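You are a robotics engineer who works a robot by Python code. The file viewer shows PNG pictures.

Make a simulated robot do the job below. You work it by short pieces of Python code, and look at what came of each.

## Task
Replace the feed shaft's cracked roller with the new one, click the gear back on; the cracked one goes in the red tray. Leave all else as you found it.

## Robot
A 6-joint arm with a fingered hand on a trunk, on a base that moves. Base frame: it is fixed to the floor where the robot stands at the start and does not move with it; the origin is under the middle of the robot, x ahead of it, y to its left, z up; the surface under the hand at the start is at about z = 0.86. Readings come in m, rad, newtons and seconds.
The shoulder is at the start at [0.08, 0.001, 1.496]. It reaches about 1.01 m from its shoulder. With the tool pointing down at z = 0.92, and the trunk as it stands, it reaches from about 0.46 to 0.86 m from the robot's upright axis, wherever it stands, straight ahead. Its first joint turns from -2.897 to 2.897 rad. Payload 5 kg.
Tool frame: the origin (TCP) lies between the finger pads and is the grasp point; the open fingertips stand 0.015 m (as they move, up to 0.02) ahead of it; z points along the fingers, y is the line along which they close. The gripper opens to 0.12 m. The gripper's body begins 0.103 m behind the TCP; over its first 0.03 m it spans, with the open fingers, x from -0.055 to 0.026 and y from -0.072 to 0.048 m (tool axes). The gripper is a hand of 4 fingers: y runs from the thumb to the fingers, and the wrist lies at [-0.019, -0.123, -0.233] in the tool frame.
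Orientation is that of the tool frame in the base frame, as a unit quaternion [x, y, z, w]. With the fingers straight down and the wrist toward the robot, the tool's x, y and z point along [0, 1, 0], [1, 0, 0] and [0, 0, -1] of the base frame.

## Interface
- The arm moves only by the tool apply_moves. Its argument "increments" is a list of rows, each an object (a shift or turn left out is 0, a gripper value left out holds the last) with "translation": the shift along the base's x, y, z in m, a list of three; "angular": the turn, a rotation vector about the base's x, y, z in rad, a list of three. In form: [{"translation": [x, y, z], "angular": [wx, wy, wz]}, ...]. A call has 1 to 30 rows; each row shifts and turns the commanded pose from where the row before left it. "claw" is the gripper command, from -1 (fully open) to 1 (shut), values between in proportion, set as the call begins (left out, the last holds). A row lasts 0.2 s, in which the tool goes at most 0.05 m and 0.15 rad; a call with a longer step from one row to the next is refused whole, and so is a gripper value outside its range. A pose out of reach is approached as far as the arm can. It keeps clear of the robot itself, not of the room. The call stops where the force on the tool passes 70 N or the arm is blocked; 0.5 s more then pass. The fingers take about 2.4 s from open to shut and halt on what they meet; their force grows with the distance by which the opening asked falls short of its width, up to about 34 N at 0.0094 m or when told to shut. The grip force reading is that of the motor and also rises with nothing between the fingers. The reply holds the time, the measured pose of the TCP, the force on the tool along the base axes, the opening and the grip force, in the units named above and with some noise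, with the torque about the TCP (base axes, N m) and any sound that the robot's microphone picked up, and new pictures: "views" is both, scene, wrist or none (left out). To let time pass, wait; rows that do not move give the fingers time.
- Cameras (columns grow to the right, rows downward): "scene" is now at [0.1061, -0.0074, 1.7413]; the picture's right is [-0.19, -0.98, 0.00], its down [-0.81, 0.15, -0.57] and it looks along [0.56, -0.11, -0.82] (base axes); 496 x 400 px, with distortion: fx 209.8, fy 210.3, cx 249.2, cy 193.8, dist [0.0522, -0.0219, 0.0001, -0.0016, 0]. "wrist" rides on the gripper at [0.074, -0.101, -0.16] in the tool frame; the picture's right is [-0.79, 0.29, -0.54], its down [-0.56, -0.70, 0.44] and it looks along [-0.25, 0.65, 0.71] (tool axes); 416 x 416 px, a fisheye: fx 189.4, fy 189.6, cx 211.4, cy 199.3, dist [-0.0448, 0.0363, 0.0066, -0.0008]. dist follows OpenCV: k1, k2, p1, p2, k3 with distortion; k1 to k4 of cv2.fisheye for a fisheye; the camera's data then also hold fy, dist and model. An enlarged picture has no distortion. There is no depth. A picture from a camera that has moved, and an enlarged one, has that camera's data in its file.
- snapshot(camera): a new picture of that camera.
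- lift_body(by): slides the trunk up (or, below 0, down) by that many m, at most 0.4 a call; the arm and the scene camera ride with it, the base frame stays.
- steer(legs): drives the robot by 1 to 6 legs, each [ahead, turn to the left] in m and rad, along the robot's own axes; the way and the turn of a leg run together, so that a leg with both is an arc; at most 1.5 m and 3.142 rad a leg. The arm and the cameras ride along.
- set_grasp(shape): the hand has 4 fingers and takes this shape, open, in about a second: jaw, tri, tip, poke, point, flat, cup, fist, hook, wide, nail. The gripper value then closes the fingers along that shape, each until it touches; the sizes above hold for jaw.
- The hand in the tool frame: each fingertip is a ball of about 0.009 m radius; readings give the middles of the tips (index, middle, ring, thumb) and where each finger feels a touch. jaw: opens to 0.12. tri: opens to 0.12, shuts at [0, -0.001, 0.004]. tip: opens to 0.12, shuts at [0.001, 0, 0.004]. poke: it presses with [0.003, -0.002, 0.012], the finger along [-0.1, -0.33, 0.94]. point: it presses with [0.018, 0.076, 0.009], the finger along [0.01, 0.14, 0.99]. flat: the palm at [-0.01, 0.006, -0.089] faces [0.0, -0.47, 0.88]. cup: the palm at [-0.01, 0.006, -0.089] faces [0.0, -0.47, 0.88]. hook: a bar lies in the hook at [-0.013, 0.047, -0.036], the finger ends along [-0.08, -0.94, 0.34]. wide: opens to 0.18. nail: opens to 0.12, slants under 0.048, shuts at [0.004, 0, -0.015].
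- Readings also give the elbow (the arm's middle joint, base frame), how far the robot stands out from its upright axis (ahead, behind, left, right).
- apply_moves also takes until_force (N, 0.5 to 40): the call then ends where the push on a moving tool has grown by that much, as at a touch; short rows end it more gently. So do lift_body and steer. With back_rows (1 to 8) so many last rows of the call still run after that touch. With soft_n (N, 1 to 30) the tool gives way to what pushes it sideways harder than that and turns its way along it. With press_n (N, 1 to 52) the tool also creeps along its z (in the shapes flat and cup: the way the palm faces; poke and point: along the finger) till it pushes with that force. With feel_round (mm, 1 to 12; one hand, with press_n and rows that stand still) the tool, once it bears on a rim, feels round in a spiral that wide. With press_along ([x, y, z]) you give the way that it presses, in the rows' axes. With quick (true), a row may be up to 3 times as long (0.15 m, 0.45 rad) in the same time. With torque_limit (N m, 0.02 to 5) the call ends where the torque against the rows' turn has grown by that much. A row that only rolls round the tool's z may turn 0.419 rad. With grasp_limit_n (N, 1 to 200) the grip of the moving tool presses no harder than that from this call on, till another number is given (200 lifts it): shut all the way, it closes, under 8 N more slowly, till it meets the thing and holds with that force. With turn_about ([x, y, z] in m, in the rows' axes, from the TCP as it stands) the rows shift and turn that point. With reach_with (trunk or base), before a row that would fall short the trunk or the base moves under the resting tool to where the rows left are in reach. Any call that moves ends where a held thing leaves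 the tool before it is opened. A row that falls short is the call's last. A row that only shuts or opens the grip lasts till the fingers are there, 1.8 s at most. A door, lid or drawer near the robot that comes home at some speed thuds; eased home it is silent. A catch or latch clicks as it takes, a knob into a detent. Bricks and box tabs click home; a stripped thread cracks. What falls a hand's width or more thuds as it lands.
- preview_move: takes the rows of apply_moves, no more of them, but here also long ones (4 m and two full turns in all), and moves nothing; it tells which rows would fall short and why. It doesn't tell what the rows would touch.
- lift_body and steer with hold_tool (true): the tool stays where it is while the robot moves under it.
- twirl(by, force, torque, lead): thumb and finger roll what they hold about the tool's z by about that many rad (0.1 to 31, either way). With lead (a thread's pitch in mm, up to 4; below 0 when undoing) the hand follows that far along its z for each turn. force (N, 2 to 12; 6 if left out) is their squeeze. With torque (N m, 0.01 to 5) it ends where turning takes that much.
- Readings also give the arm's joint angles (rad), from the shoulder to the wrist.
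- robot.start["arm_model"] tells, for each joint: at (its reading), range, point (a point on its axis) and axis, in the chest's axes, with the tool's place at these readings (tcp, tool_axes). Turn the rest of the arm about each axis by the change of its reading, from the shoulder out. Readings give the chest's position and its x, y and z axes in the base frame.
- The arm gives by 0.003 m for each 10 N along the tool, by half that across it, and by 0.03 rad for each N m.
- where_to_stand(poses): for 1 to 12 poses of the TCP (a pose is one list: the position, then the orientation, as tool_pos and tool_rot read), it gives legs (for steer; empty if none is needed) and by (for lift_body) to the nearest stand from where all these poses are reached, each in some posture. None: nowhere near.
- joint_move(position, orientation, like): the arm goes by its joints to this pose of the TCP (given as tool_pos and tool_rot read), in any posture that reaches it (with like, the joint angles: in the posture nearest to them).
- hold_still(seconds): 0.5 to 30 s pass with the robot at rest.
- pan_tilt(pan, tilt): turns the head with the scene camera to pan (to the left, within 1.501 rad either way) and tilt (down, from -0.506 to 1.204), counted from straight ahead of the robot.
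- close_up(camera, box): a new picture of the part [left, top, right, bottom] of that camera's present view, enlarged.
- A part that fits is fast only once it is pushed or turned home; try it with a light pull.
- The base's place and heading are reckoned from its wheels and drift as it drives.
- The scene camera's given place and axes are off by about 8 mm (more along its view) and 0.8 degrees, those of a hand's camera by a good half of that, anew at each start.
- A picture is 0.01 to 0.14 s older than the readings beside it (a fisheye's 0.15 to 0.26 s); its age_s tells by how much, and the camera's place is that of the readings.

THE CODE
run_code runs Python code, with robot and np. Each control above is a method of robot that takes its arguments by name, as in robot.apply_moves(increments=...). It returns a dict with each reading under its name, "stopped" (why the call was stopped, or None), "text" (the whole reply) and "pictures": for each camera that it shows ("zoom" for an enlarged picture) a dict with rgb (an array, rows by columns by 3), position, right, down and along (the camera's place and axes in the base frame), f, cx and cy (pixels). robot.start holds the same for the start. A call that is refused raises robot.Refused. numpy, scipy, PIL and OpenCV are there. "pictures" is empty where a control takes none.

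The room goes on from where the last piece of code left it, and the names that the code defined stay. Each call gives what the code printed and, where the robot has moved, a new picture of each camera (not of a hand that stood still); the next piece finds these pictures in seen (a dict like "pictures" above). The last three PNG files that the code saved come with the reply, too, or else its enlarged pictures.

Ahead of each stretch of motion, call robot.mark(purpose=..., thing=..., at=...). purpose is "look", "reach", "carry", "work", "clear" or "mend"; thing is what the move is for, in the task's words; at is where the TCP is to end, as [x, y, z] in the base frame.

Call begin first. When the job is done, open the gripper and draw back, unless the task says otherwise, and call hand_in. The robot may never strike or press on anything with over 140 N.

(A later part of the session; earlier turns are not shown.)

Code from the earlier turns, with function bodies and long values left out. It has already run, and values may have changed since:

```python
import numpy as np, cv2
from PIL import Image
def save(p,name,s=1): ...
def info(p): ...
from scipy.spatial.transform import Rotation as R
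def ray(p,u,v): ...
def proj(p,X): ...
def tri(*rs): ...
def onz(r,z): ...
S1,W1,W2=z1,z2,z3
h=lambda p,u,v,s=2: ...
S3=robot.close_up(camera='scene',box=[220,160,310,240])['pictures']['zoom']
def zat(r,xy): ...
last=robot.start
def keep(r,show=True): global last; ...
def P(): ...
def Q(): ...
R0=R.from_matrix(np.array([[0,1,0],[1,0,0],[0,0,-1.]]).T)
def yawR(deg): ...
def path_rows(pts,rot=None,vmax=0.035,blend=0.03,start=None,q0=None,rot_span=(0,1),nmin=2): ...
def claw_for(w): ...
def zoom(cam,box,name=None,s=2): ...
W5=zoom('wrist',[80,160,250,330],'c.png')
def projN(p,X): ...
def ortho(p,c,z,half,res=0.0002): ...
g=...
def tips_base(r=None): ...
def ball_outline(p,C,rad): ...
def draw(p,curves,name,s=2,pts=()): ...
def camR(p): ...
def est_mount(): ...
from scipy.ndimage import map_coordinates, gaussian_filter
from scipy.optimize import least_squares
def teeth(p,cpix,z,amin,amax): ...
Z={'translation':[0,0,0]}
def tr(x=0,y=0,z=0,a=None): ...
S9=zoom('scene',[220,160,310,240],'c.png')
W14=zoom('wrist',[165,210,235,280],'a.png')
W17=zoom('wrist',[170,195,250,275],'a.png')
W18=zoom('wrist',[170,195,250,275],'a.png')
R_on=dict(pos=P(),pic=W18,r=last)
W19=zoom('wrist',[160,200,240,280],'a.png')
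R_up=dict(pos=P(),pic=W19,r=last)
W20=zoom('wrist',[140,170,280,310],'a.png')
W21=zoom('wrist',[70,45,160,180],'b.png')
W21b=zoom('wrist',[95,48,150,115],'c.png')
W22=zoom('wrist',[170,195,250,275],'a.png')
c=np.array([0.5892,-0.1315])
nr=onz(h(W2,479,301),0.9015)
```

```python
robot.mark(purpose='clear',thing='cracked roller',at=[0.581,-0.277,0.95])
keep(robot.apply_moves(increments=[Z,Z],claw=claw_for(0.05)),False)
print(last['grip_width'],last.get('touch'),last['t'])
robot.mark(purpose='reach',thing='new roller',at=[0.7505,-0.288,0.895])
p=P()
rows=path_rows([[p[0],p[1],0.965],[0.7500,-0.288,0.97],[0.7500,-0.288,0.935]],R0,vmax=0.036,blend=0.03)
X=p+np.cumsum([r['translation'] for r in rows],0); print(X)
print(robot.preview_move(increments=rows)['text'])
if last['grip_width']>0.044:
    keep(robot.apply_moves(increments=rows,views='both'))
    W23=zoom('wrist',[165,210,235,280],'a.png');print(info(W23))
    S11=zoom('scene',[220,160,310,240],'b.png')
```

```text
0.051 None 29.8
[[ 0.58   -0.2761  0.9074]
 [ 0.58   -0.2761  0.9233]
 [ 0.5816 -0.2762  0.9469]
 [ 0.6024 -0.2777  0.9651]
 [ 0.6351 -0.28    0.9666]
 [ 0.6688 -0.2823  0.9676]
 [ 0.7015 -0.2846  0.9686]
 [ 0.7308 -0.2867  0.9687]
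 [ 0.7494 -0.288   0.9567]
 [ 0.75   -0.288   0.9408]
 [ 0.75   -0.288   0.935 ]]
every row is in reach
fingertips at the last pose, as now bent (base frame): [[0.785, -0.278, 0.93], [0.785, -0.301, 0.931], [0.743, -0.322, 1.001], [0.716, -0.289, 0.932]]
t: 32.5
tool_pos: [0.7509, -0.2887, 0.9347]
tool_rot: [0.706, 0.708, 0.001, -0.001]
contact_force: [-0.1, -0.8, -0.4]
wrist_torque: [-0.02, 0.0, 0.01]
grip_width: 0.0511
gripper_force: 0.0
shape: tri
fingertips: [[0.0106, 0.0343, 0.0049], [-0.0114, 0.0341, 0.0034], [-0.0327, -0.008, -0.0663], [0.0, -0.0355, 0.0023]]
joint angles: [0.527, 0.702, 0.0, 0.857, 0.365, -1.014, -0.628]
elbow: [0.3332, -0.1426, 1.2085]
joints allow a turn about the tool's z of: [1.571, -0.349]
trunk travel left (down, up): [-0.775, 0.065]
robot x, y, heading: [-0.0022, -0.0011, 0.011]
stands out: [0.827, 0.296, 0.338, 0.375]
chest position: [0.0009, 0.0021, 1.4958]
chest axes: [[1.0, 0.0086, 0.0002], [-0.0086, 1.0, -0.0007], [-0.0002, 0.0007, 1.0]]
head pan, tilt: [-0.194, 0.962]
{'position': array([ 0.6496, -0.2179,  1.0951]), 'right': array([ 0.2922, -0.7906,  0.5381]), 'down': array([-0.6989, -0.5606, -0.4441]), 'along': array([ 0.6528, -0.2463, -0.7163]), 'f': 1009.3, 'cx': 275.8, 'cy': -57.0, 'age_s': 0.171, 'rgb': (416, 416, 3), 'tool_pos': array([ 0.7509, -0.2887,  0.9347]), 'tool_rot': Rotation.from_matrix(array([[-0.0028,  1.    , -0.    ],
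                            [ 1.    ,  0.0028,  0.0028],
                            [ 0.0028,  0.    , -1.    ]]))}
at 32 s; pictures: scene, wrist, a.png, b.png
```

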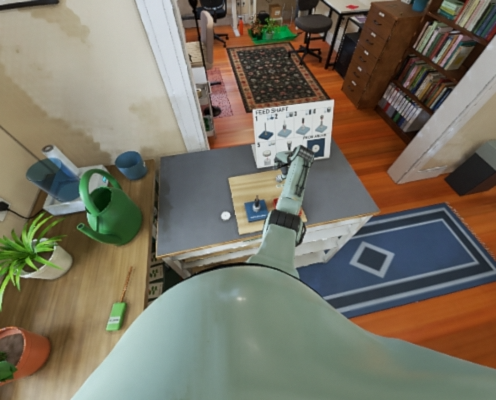

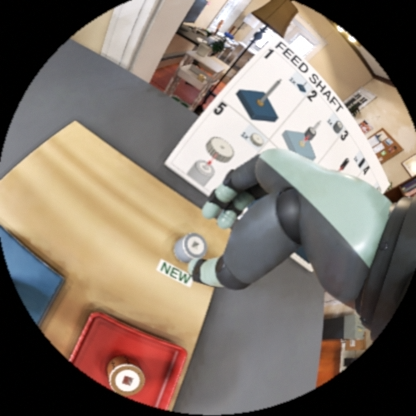

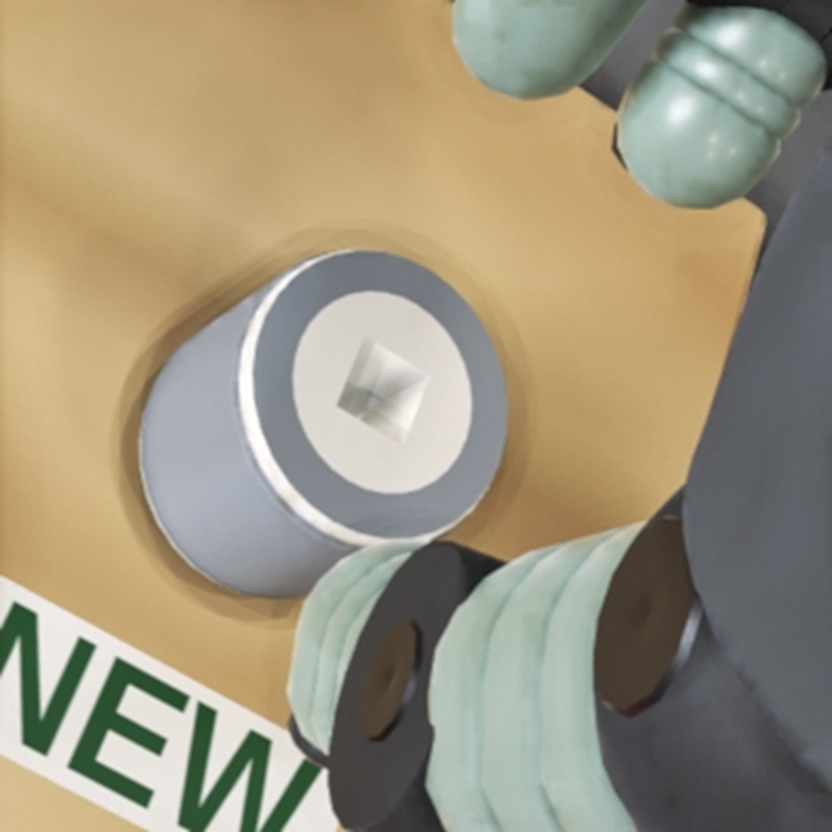

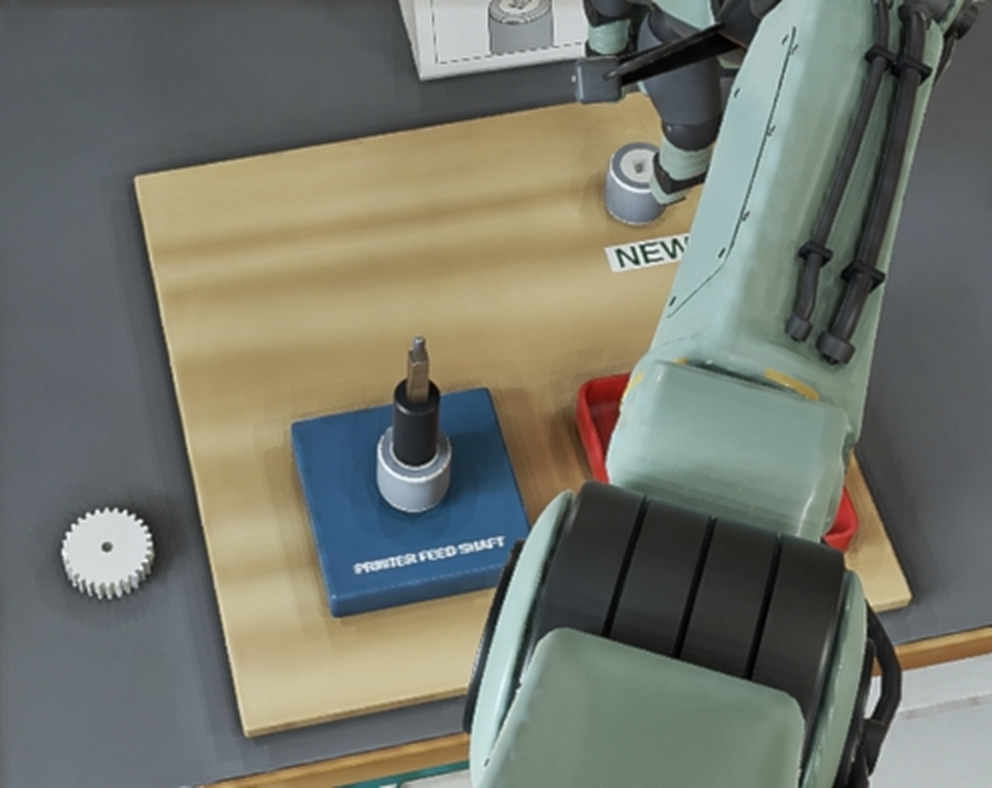

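```python
def drift(Sa,Sb,cs=[(0.82,-0.034),(0.495,-0.038),(0.54,-0.09)]):
    for c in cs:
        A=ortho(Sa,c,0.885,0.025);B=ortho(Sb,c,0.885,0.025)
        Wm=np.eye(2,3,dtype=np.float32)
        cc,Wm=cv2.findTransformECC(g(A),g(B),Wm,cv2.MOTION_TRANSLATION)
        print(c,round(cc,3),'dx,dy mm',-Wm[1,2]*.2,-Wm[0,2]*.2)
drift(S3,S11)
def hub(p,pix,z,r0=0.008,r1=0.0135,s=2,mask=None):
    # fit the white hub's circle on plane z
    c=onz(h(p,*pix,s),z)
    for it in range(2):
        A=np.radians(np.arange(0,360,3.)); rr=np.arange(r0,r1,0.00003)
        X=np.stack([c[0]+np.outer(np.cos(A),rr),c[1]+np.outer(np.sin(A),rr),np.full((len(A),len(rr)),z)],-1)
        uv=projN(p,X); b=map_coordinates(p['rgb'].astype(float).mean(-1),[uv[...,1],uv[...,0]],order=3)
        d=np.diff(gaussian_filter(b,(0,3)),axis=1); i=d.argmin(1); r=rr[i]+0.000015
        pts=np.c_[c[0]+r*np.cos(A),c[1]+r*np.sin(A)]
        f=least_squares(lambda q:(np.linalg.norm(pts-q[:2],axis=1)-q[2])*1000,[c[0],c[1],0.011],loss='cauchy',f_scale=0.08,x_scale=0.001)
        c=np.r_[f.x[:2],z]
    return c,f.x[2],np.median(np.abs(f.fun))
print('old on shaft W14',hub(W14,(333,428),1.0076))
print('old W17',hub(W17,(426,435),1.0076))
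print('old W18',hub(W18,(445,421),1.0076), W18['position'])
for z in (0.8995,0.9015,0.9035): print('new',hub(W23,(382,391),z))
```

```text
(0.82, -0.034) 0.996 dx,dy mm 0.1768326 -0.11814648
(0.495, -0.038) 0.997 dx,dy mm 0.10832246 -0.10539351
(0.54, -0.09) 0.993 dx,dy mm 0.16623095 -0.091037914
old on shaft W14 (array([ 0.5871, -0.1305,  1.0076]), np.float64(0.011047504174542427), np.float64(0.026587878060964007))
old W17 (array([ 0.5858, -0.1299,  1.0076]), np.float64(0.010879363494190912), np.float64(0.01689440009453383))
old W18 (array([ 0.5856, -0.1304,  1.0076]), np.float64(0.011013009845123115), np.float64(0.026683436304017656)) [ 0.4882 -0.0593  1.1612]
new (array([ 0.7515, -0.2897,  0.8995]), np.float64(0.011271546170051858), np.float64(0.016205234673352838))
new (array([ 0.7505, -0.289 ,  0.9015]), np.float64(0.01115629107273026), np.float64(0.02100879284159217))
new (array([ 0.7494, -0.2883,  0.9035]), np.float64(0.011039469994332814), np.float64(0.023484348496940338))
at 32 s; pictures: none, as the robot has not moved
```

```python
def hub_cam(p,pix,z,Rh=0.011,s=2):
    c,r,e=hub(p,pix,z,s=s)
    v=(c-p['position'])*Rh/r
    return camR(p).T@v, v
ref_c,_=hub_cam(W18,(445,421),1.0076)
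now_c,v=hub_cam(W23,(382,391),0.904)
d=camR(W23)@(now_c-ref_c); print(ref_c,now_c,d)
tgt=P()+d+[-0.0007,0,0]
keep(robot.apply_moves(increments=path_rows([tgt],None,vmax=0.014),claw=claw_for(0.044),views='wrist'))
W24=zoom('wrist',[170,195,250,275],'a.png');print(info(W24))
now_c,v=hub_cam(W24,(445,421),W24['position'][2]-0.1536)
d=camR(W24)@(now_c-ref_c); print(ref_c,now_c,d)
```

```text
[0.0016 0.0394 0.1911] [-0.0182  0.0546  0.219 ] [ 0.0018  0.0003 -0.0374]
t: 33.9
tool_pos: [0.7519, -0.2898, 0.8965]
tool_rot: [0.706, 0.708, 0.001, 0.0]
contact_force: [0.4, -0.2, -1.0]
wrist_torque: [-0.01, -0.02, -0.01]
grip_width: 0.0431
gripper_force: 0.0
shape: tri
fingertips: [[0.0105, 0.031, 0.0042], [-0.0114, 0.0313, 0.0059], [-0.0333, -0.0086, -0.0652], [-0.0001, -0.0312, 0.0039]]
joint angles: [0.525, 0.737, 0.0, 0.682, 0.401, -0.881, -0.691]
elbow: [0.3444, -0.1459, 1.2168]
joints allow a turn about the tool's z of: [1.396, -0.175]
trunk travel left (down, up): [-0.775, 0.065]
robot x, y, heading: [-0.0022, -0.0011, 0.011]
stands out: [0.825, 0.296, 0.338, 0.376]
chest position: [0.0007, 0.002, 1.4958]
chest axes: [[1.0, 0.0087, 0.0003], [-0.0087, 1.0, -0.0006], [-0.0003, 0.0006, 1.0]]
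head pan, tilt: [-0.194, 0.962]
{'position': array([ 0.6516, -0.2168,  1.0571]), 'right': array([ 0.2927, -0.7899,  0.5389]), 'down': array([-0.6978, -0.5617, -0.4444]), 'along': array([ 0.6537, -0.246 , -0.7156]), 'f': 908.8, 'cx': 215.4, 'cy': 21.5, 'age_s': 0.176, 'rgb': (416, 416, 3), 'tool_pos': array([ 0.7519, -0.2898,  0.8965]), 'tool_rot': Rotation.from_matrix(array([[-0.0028,  1.    ,  0.0014],
                            [ 1.    ,  0.0028,  0.0014],
                            [ 0.0014,  0.0014, -1.    ]]))}
[0.0016 0.0394 0.1911] [0.0012 0.0387 0.1922] [ 0.0011  0.0004 -0.0007]
at 34 s; pictures: scene, wrist, a.png
```

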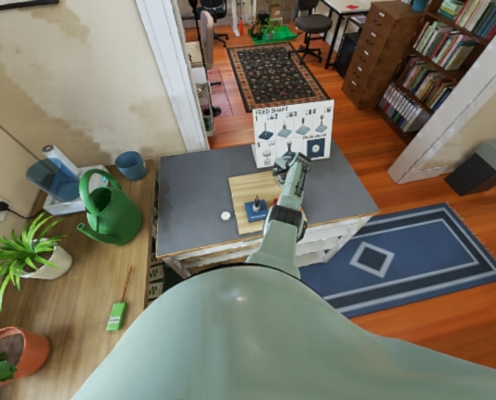

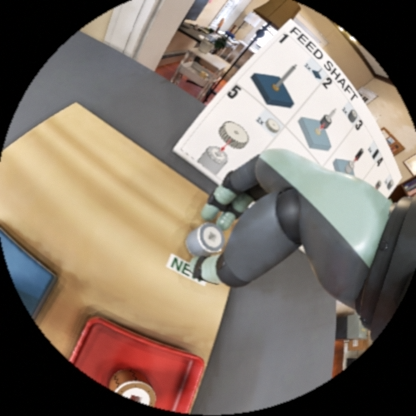

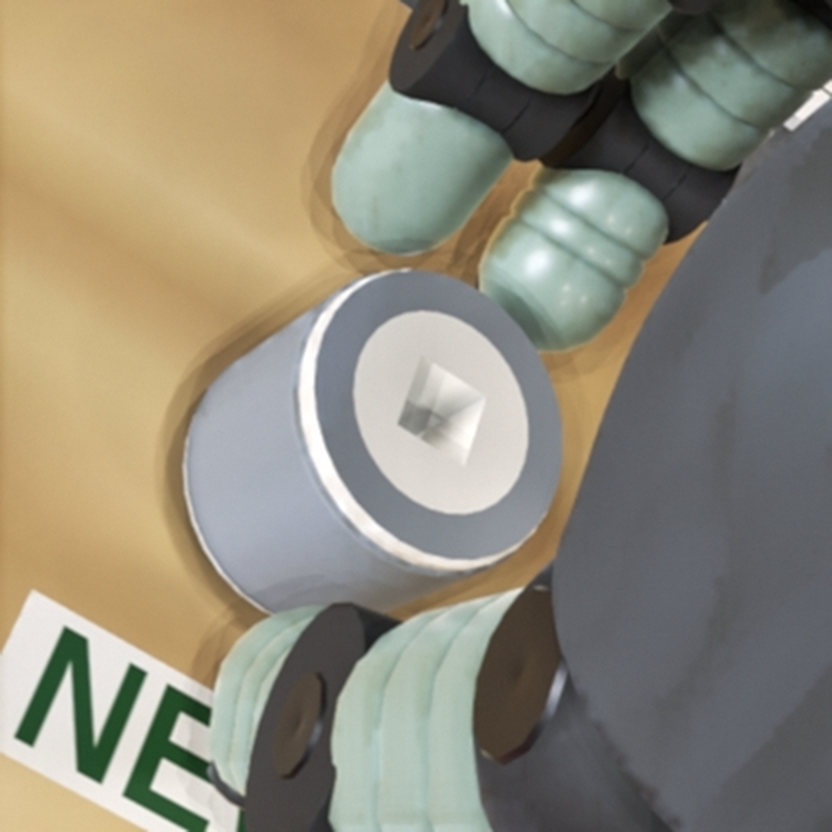

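```python
keep(robot.apply_moves(increments=[tr(0.0005,0.0003,-0.0005),Z,Z,Z,Z],claw=1,grasp_limit_n=12,views='wrist'))
W25=zoom('wrist',[170,195,250,275],'a.png');print(info(W25))
now_c,v=hub_cam(W25,(445,421),W25['position'][2]-0.1536)
d=camR(W25)@(now_c-ref_c); print(ref_c,now_c,d)
```

```text
t: 36.9
tool_pos: [0.7524, -0.2896, 0.8962]
tool_rot: [0.706, 0.708, 0.001, 0.0]
contact_force: [0.3, -0.6, 0.1]
mean force: [0.03, 0.03, -0.02]
wrist_torque: [0.0, 0.0, -0.01]
grip_width: 0.0234
gripper_force: 12.0
shape: tri
fingertips: [[0.0121, 0.0176, 0.0048], [-0.0115, 0.0193, 0.004], [-0.0333, -0.0051, -0.0779], [-0.0004, -0.0235, 0.0033]]
touch: [[0.0082, 0.0145, 0.0049], [-0.0077, 0.0144, 0.0043], -, [-0.0004, -0.0168, 0.0027]]
joint angles: [0.524, 0.737, 0.0, 0.679, 0.401, -0.88, -0.691]
elbow: [0.3444, -0.1459, 1.2168]
joints allow a turn about the tool's z of: [1.396, -0.175]
trunk travel left (down, up): [-0.775, 0.065]
robot x, y, heading: [-0.0022, -0.001, 0.011]
stands out: [0.817, 0.296, 0.338, 0.376]
chest position: [0.0009, 0.0018, 1.4958]
chest axes: [[1.0, 0.0087, 0.0002], [-0.0087, 1.0, -0.0004], [-0.0002, 0.0004, 1.0]]
head pan, tilt: [-0.194, 0.962]
{'position': array([ 0.652 , -0.2166,  1.0567]), 'right': array([ 0.2925, -0.7899,  0.539 ]), 'down': array([-0.6977, -0.5617, -0.4446]), 'along': array([ 0.6539, -0.246 , -0.7155]), 'f': 908.8, 'cx': 215.4, 'cy': 21.5, 'age_s': 0.171, 'rgb': (416, 416, 3), 'tool_pos': array([ 0.7524, -0.2896,  0.8962]), 'tool_rot': Rotation.from_matrix(array([[-0.0028,  1.    ,  0.0014],
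                            [ 1.    ,  0.0028,  0.0014],
                            [ 0.0014,  0.0014, -1.    ]]))}
[0.0016 0.0394 0.1911] [0.0023 0.039  0.1894] [-0.0006  0.0001  0.0017]
at 37 s; pictures: scene, wrist, a.png
```

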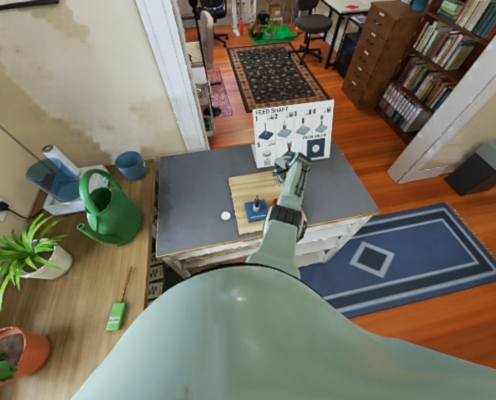

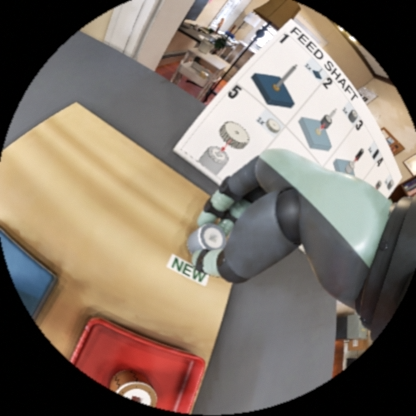

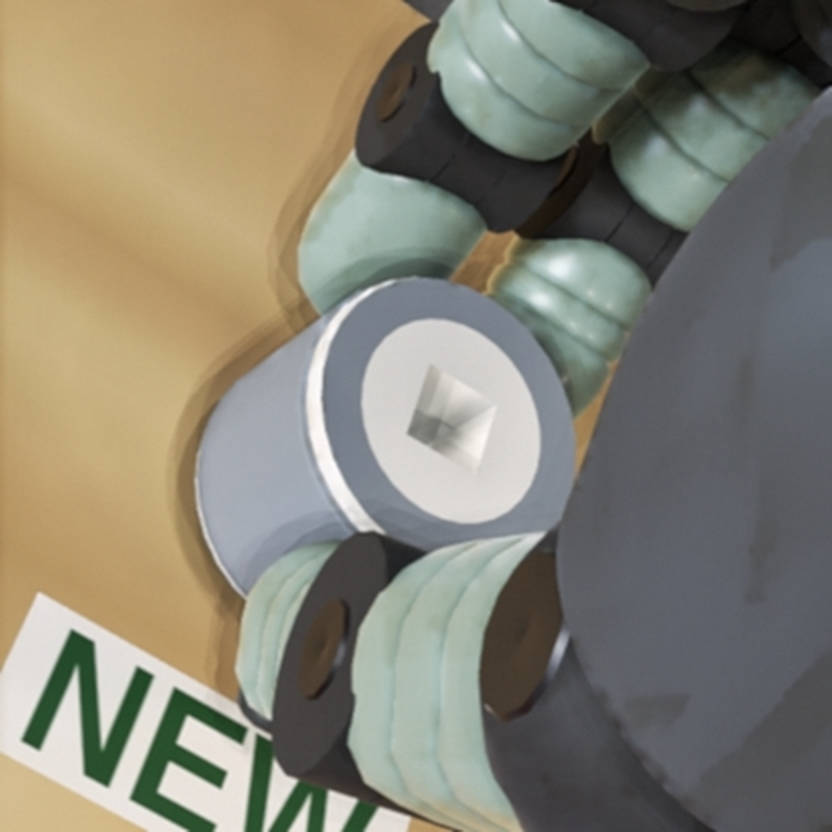

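```python
robot.mark(purpose='carry',thing='new roller',at=[0.589,-0.1315,1.001])
p=P()
rows=path_rows([[p[0],p[1],0.96],[0.665,-0.205,1.065],[0.5882,-0.1315,1.078],[0.5882,-0.1315,1.0524]],R0,vmax=0.032,blend=0.04)
X=p+np.cumsum([r['translation'] for r in rows],0); print(X)
keep(robot.apply_moves(increments=rows,views='both'))
W26=zoom('wrist',[160,200,240,280],'a.png');print(info(W26))
save(np.hstack([W19['rgb'],W26['rgb']]),'b.png',2)
```

```text
[[ 0.7524 -0.2896  0.8996]
 [ 0.7524 -0.2896  0.9093]
 [ 0.7524 -0.2896  0.9244]
 [ 0.751  -0.2882  0.9439]
 [ 0.7441 -0.2816  0.9652]
 [ 0.7316 -0.2695  0.9849]
 [ 0.7162 -0.2545  1.0035]
 [ 0.7    -0.2389  1.023 ]
 [ 0.6835 -0.223   1.0425]
 [ 0.6655 -0.2055  1.0583]
 [ 0.6461 -0.1869  1.0675]
 [ 0.6273 -0.1689  1.0714]
 [ 0.6104 -0.1528  1.074 ]
 [ 0.5962 -0.1392  1.0738]
 [ 0.5882 -0.1315  1.0655]
 [ 0.5882 -0.1315  1.0558]
 [ 0.5882 -0.1315  1.0524]]
t: 40.8
tool_pos: [0.587, -0.1307, 1.0518]
tool_rot: [0.708, 0.706, -0.001, -0.001]
contact_force: [0.3, 0.1, -0.2]
wrist_torque: [-0.02, -0.01, -0.02]
grip_width: 0.0235
gripper_force: 12.2
shape: tri
fingertips: [[0.0121, 0.0176, 0.0048], [-0.0115, 0.0193, 0.004], [-0.0333, -0.0051, -0.0779], [-0.0004, -0.0235, 0.0033]]
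touch: [[0.0081, 0.0138, 0.0047], [-0.0083, 0.0135, 0.0036], -, [-0.0006, -0.0167, 0.0027]]
joint angles: [0.384, 0.213, 0.0, 2.025, 0.22, -1.628, -0.293]
elbow: [0.1933, -0.0441, 1.1032]
joints allow a turn about the tool's z of: [1.571, -1.047]
trunk travel left (down, up): [-0.775, 0.065]
robot x, y, heading: [-0.0022, -0.0009, 0.009]
stands out: [0.654, 0.296, 0.338, 0.338]
chest position: [0.0009, 0.0023, 1.4958]
chest axes: [[1.0, 0.0077, 0.0002], [-0.0077, 1.0, -0.0007], [-0.0002, 0.0007, 1.0]]
head pan, tilt: [-0.194, 0.962]
{'position': array([ 0.4875, -0.0572,  1.2115]), 'right': array([ 0.2897, -0.7874,  0.5442]), 'down': array([-0.702 , -0.5613, -0.4384]), 'along': array([ 0.6505, -0.255 , -0.7153]), 'f': 890.6, 'cx': 268.7, 'cy': -3.8, 'age_s': 0.187, 'rgb': (416, 416, 3), 'tool_pos': array([ 0.587 , -0.1307,  1.0518]), 'tool_rot': Rotation.from_matrix(array([[ 0.0028,  1.    , -0.0028],
                            [ 1.    , -0.0028,  0.    ],
                            [-0.    , -0.0028, -1.    ]]))}
at 41 s; pictures: scene, wrist, a.png, b.png
```

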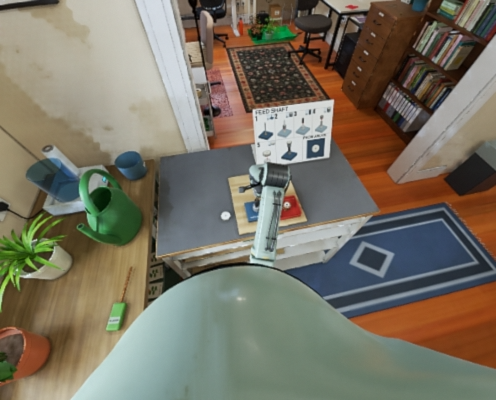

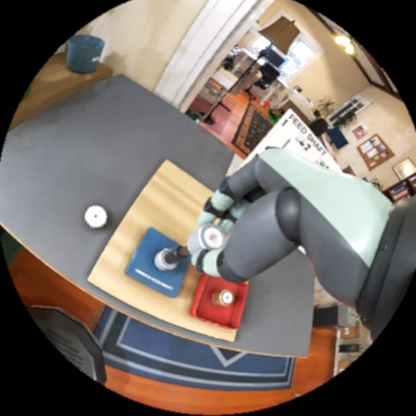

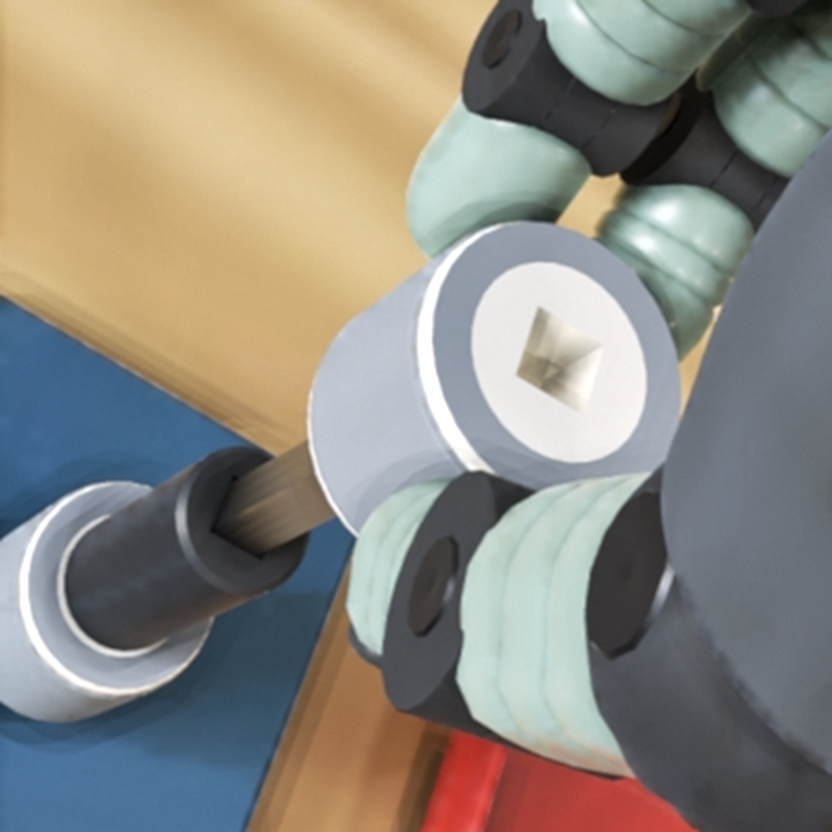

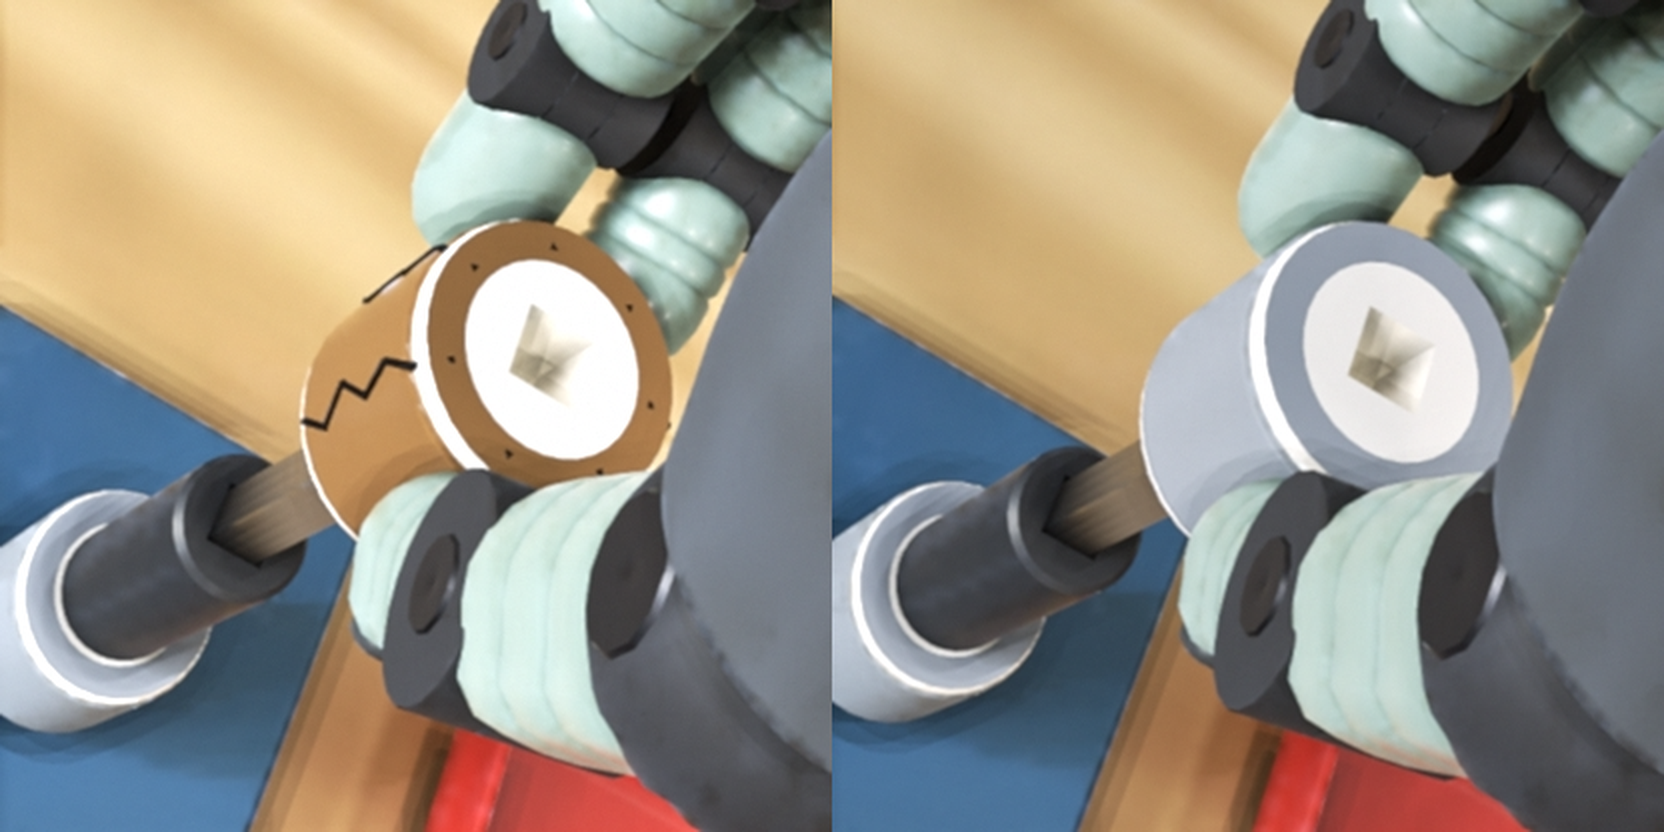

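```python
def cam_rays(p,uv):
    K=np.array([[p['f'],0,p['cx']],[0,p['fy'],p['cy']],[0,0,1]])
    x=(uv[:,0]-p['cx'])/p['f']; y=(uv[:,1]-p['cy'])/p['fy']; t=np.hypot(x,y); k=p['dist']; th=t.copy()
    for _ in range(12):
        f=th*(1+k[0]*th**2+k[1]*th**4+k[2]*th**6+k[3]*th**8)-t
        th-=f/(1+3*k[0]*th**2+5*k[1]*th**4+7*k[2]*th**6+9*k[3]*th**8)
    return np.c_[np.sin(th)*x/t,np.sin(th)*y/t,np.cos(th)]
handpoly=np.array([[178,232],[190,215],[196,200],[222,165],[262,138],[330,140],[416,180],[416,380],[350,345],[300,290],[270,300],[250,345],[188,330],[182,280],[172,255]])
def track(pa,pb,dbg=None):
    ga=cv2.cvtColor(pa['rgb'],cv2.COLOR_RGB2GRAY);gb=cv2.cvtColor(pb['rgb'],cv2.COLOR_RGB2GRAY)
    m=np.zeros((416,416),np.uint8);cv2.circle(m,(211,201),196,255,-1);cv2.fillPoly(m,[handpoly],0)
    cv2.fillPoly(m,[np.array([[0,290],[60,310],[125,370],[125,416],[0,416]])],0)
    def nrm(a):
        a=a.astype(np.float32);b=cv2.GaussianBlur(a,(0,0),6);return np.clip(128+90*(a-b)/(np.sqrt(cv2.GaussianBlur((a-b)**2,(0,0),6))+6),0,255).astype(np.uint8)
    f=cv2.goodFeaturesToTrack(ga,500,0.008,5,mask=m)
    # seed with the stated poses, things taken at table height or 1.5 m away
    d=cam_rays(pa,f[:,0].astype(float))@camR(pa).T
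    t=np.where(d[:,2]<-0.05,(0.875-pa['position'][2])/np.minimum(d[:,2],-0.05),3);X=pa['position']+d*t[:,None]
    off=(X[:,0]<0.46)|(X[:,0]>1.0); X[off]=pa['position']+d[off]*1.5
    f2=projN(pb,X).astype(np.float32)[:,None].copy()
    kw=dict(winSize=(13,13),maxLevel=1,criteria=(3,50,0.001),flags=cv2.OPTFLOW_USE_INITIAL_FLOW)
    f2,st,_=cv2.calcOpticalFlowPyrLK(nrm(ga),nrm(gb),f,f2,**kw)
    f3,st2,_=cv2.calcOpticalFlowPyrLK(nrm(gb),nrm(ga),f2,f.copy(),**kw)
    ok=(st[:,0]>0)&(st2[:,0]>0)&(np.linalg.norm(f3-f,axis=2)[:,0]<0.25)
    ij=np.clip(np.round(f2[:,0]).astype(int),0,415); ok&=m[ij[:,1],ij[:,0]]>0
    if dbg:
        im=cv2.resize(pa['rgb'],None,fx=2,fy=2).copy()
        for a,b in zip(f[ok,0],f2[ok,0]): cv2.line(im,tuple((a*2).astype(int).tolist()),tuple((b*2).astype(int).tolist()),(255,0,255),1)
        Image.fromarray(im).save(dbg)
    return f[ok,0].astype(float),f2[ok,0].astype(float)
def relpose(pa,pb,dbg=None):
    a,b=track(pa,pb,dbg); A=cam_rays(pa,a)@camR(pa).T; B=cam_rays(pb,b)@camR(pb).T
    t0=pb['position']-pa['position']
    def res(q):
        t=np.r_[q[3:5],t0[2]]; Bq=R.from_rotvec(q[:3]).apply(B)
        n=np.cross(t,A); n/=np.linalg.norm(n,axis=1)[:,None]
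        return (n*Bq).sum(1)*189
    f=least_squares(res,np.r_[0,0,0,t0[:2]],loss='cauchy',f_scale=0.15,x_scale=0.001)
    cov=np.linalg.inv(f.jac.T@f.jac)*0.15**2
    return f.x[:3],np.r_[f.x[3:5],t0[2]],t0,len(a),np.median(abs(f.fun)),np.sqrt(np.diag(cov))
F18=R_on['r']['pictures']['wrist'];F19=R_up['r']['pictures']['wrist'];F26=last['pictures']['wrist']
print(relpose(F18,F19)); print(relpose(F18,F26,'a.png'))
for nm,p,pix in [('W18',W18,(445,421)),('W19',W19,(552,360)),('W22',W22,(443,417)),('W25',W25,(451,421)),('W26',W26,(559,362))]:
    print(nm,hub_cam(p,pix,p['position'][2]-0.1536))
c26,_,_=hub(W26,(559,362),W26['position'][2]-0.1536); c18,_,_=hub(W18,(445,421),1.0076)
save(np.hstack([ortho(W18,c18,c18[2],0.012,0.00003),ortho(W26,c26,c26[2],0.012,0.00003)]),'b.png')
```

```text
(array([ 0.0005,  0.0046, -0.0012]), array([-0.0002, -0.0007,  0.0517]), array([-0.0015, -0.0002,  0.0517]), 246, np.float64(0.12451166365620381), array([0.0005, 0.0007, 0.0001, 0.0002, 0.0002]))
(array([ 0.0035,  0.0041, -0.0021]), array([-0.0004,  0.0003,  0.0503]), array([-0.0007,  0.0021,  0.0503]), 254, np.float64(0.1486701255307315), array([0.0005, 0.0007, 0.0001, 0.0002, 0.0002]))
W18 (array([0.0016, 0.0394, 0.1911]), array([ 0.0973, -0.0711, -0.1534]))
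W19 (array([0.0017, 0.039 , 0.1909]), array([ 0.098 , -0.0707, -0.1528]))
W22 (array([0.0015, 0.0392, 0.1918]), array([ 0.0985, -0.0704, -0.1538]))
W25 (array([0.0023, 0.039 , 0.1893]), array([ 0.0972, -0.0703, -0.1516]))
W26 (array([0.0024, 0.0389, 0.1891]), array([ 0.0964, -0.072 , -0.151 ]))
at 41 s; pictures: a.png, b.png
```

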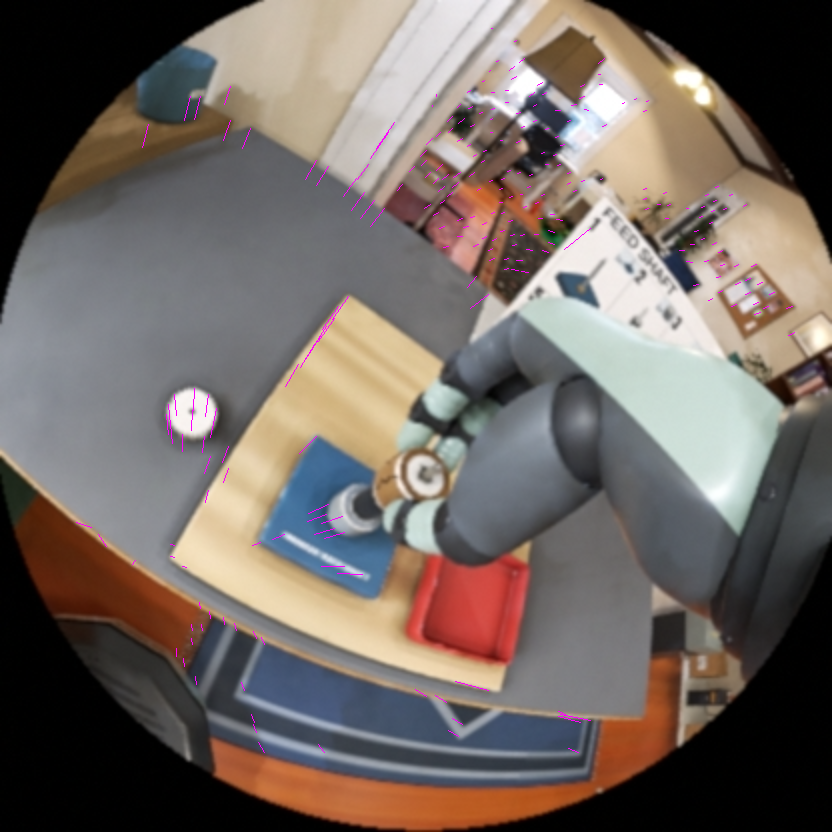

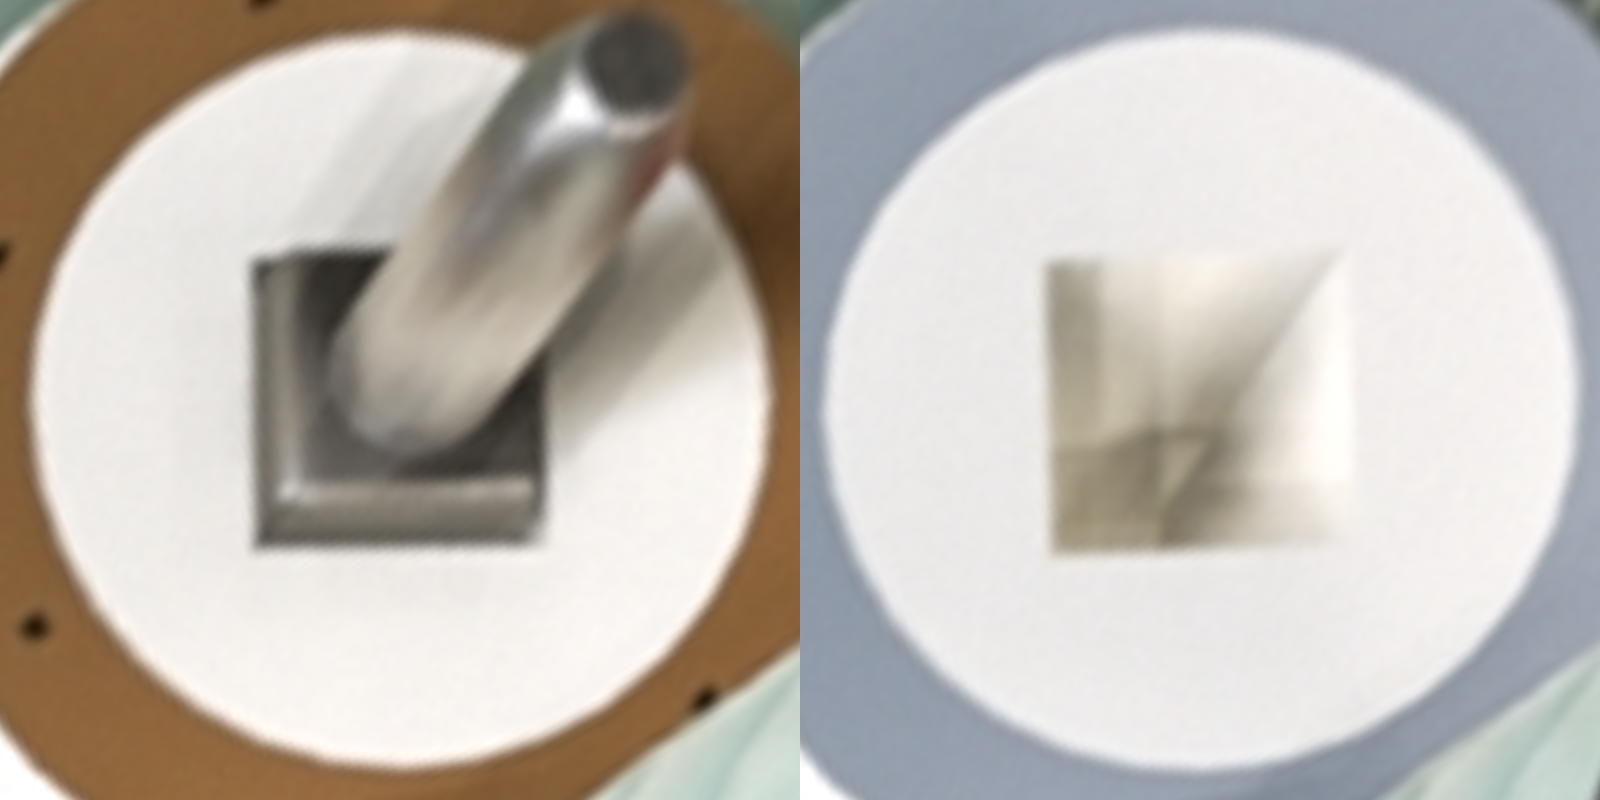

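```python
def frame(n):
    n=n/np.linalg.norm(n); a=np.array([1.,0,0])-n*n[0]; a/=np.linalg.norm(a); return a,np.cross(n,a),n
def edge_pts(p,C,n,rad,angs,w,chan,sign):
    a,b,n=frame(n); A=np.radians(angs); rr=np.arange(rad-w,rad+w,0.00002)
    X=C+(np.cos(A)[:,None,None]*a+np.sin(A)[:,None,None]*b)*rr[None,:,None]
    uv=projN(p,X); im=(p['rgb'].astype(float)/255)**2.2@np.array(chan)
    v=map_coordinates(im,[uv[...,1],uv[...,0]],order=3)
    d=np.diff(gaussian_filter(v,(0,3)),axis=1)*sign; i=d[:,5:-5].argmax(1)+5
    return (uv[np.arange(len(A)),i]+uv[np.arange(len(A)),i+1])/2
def circ_res(p,uv,C,n,rad):
    d=((uv[:,0:1]-p['cx'])/p['f'])*p['right']+((uv[:,1:2]-p['cy'])/p['f'])*p['down']+p['along']
    n=n/np.linalg.norm(n); t=((C-p['position'])@n)/(d@n); X=p['position']+d*t[:,None]
    return (np.linalg.norm(X-C,axis=1)-rad)*1000
def fit_hub(p,pix):
    c,r,_=hub(p,pix,p['position'][2]-0.1536); C=p['position']+(c-p['position'])*0.011/r; n=np.array([0,0,1.])
    for it in range(2):
        uv=edge_pts(p,C,n,0.011,np.arange(0,360,2.),0.0008,[.3,.3,.4],-1)
        f=least_squares(lambda q:circ_res(p,uv,q[:3],np.r_[q[3:5],1],0.011),np.r_[C,n[:2]],loss='cauchy',f_scale=0.04,x_scale=[1e-3]*3+[1e-2]*2)
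        C=f.x[:3];n=np.r_[f.x[3:5],1]
    return C-p['position'],np.degrees(n[:2]),np.median(abs(f.fun))
for nm,p,pix in [('W14',W14,(333,428)),('W17',W17,(426,435)),('W18',W18,(445,421)),('W19',W19,(552,360)),('W22',W22,(443,417)),('W23',W23,(382,391)),('W24',W24,(441,412)),('W25',W25,(451,421)),('W26',W26,(559,362))]:
    print(nm,fit_hub(p,pix))
S12=zoom('scene',[244,176,276,214],'a.png')
```

```text
W14 (array([ 0.0983, -0.0709, -0.2024]), array([ 0.3286, -0.2973]), np.float64(0.01321586157627952))
W17 (array([ 0.097 , -0.0711, -0.1574]), array([ 0.375 , -0.2784]), np.float64(0.01534998405761448))
W18 (array([ 0.0979, -0.0715, -0.1544]), array([0.306 , 0.2216]), np.float64(0.015318512738499504))
W19 (array([ 0.0985, -0.0711, -0.1535]), array([0.7469, 0.9516]), np.float64(0.013431547959891384))
W22 (array([ 0.099 , -0.0707, -0.1545]), array([ 0.4061, -0.183 ]), np.float64(0.013047981801159875))
W23 (array([ 0.0997, -0.0702, -0.1913]), array([ 0.3033, -0.1606]), np.float64(0.016971101819771538))
W24 (array([ 0.0991, -0.07  , -0.1542]), array([ 0.3862, -0.1858]), np.float64(0.01623731381933998))
W25 (array([ 0.098 , -0.0708, -0.1528]), array([0.2804, 1.4936]), np.float64(0.012910335391995084))
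W26 (array([ 0.0972, -0.0725, -0.1522]), array([0.4255, 1.8027]), np.float64(0.01279332209281215))
at 41 s; pictures: a.png
```

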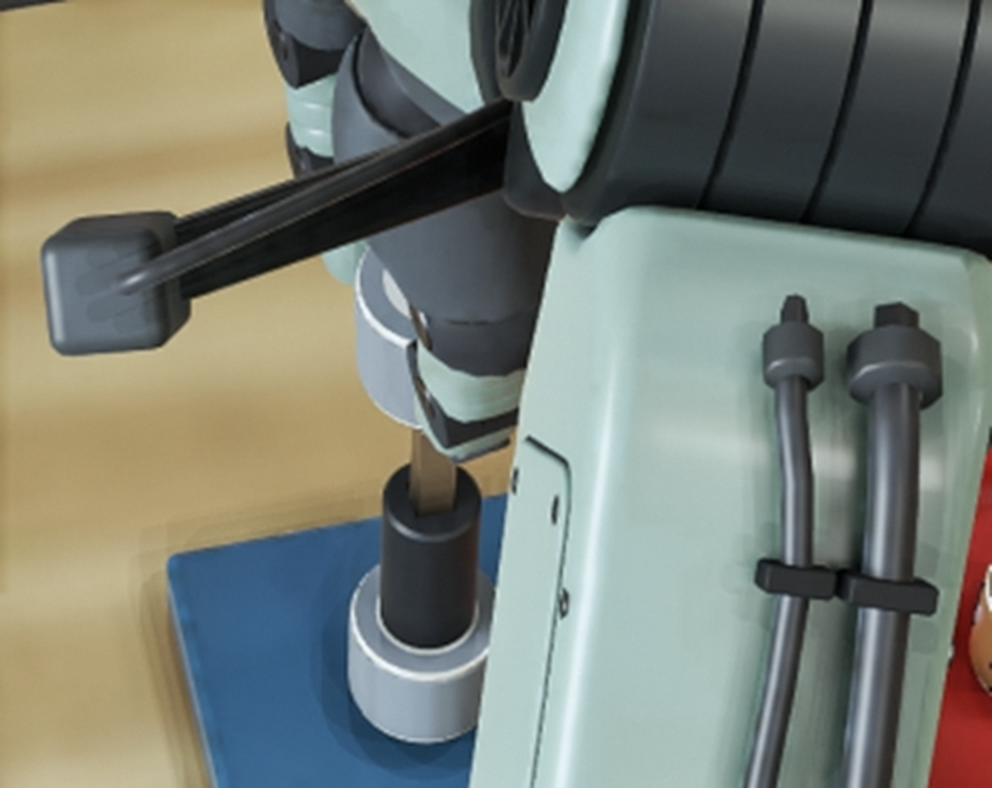

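```python
N0=np.array([np.radians(0.35),np.radians(-0.22),1])
def circ_curve(p,C,n,rad,angs=np.arange(0,361,4.)):
    a,b,n=frame(n);A=np.radians(angs);return projN(p,C+rad*(np.cos(A)[:,None]*a+np.sin(A)[:,None]*b))
W27=zoom('wrist',[150,232,200,282])
v14=fit_hub(W14,(333,428))[0];v18=fit_hub(W18,(445,421))[0];v17=fit_hub(W17,(426,435))[0]
ims=[]
for p,v in [(W18,v18),(W17,v17),(W14,v14)]:
    C=p['position']+v-N0*0.075
    ims.append(ortho(p,C,C[2],0.022,0.00008))
C=W27['position']+np.array([0.0979,-0.072,-0.2047])-N0*0.075
ims.append(ortho(W27,C,C[2],0.022,0.00008))
save(np.vstack([np.hstack(ims[:2]),np.hstack(ims[2:])]),'a.png')
def ortho_n(p,C,n,half,res):
    a,b,n=frame(n);m=int(2*half/res); s=(np.arange(m)-m/2)*res
    X=C-s[:,None,None]*a-s[None,:,None]*b
    uv=projN(p,X).astype(np.float32); return cv2.remap(p['rgb'],uv[...,0],uv[...,1],cv2.INTER_CUBIC)
v26,n26,_=fit_hub(W26,(559,362))
save(np.hstack([ortho_n(W17,W17['position']+v17,N0,0.007,0.00002),ortho_n(W26,W26['position']+v26,np.r_[np.radians(n26),1],0.007,0.00002)]),'b.png')
```

```text
at 41 s; pictures: a.png, b.png
```

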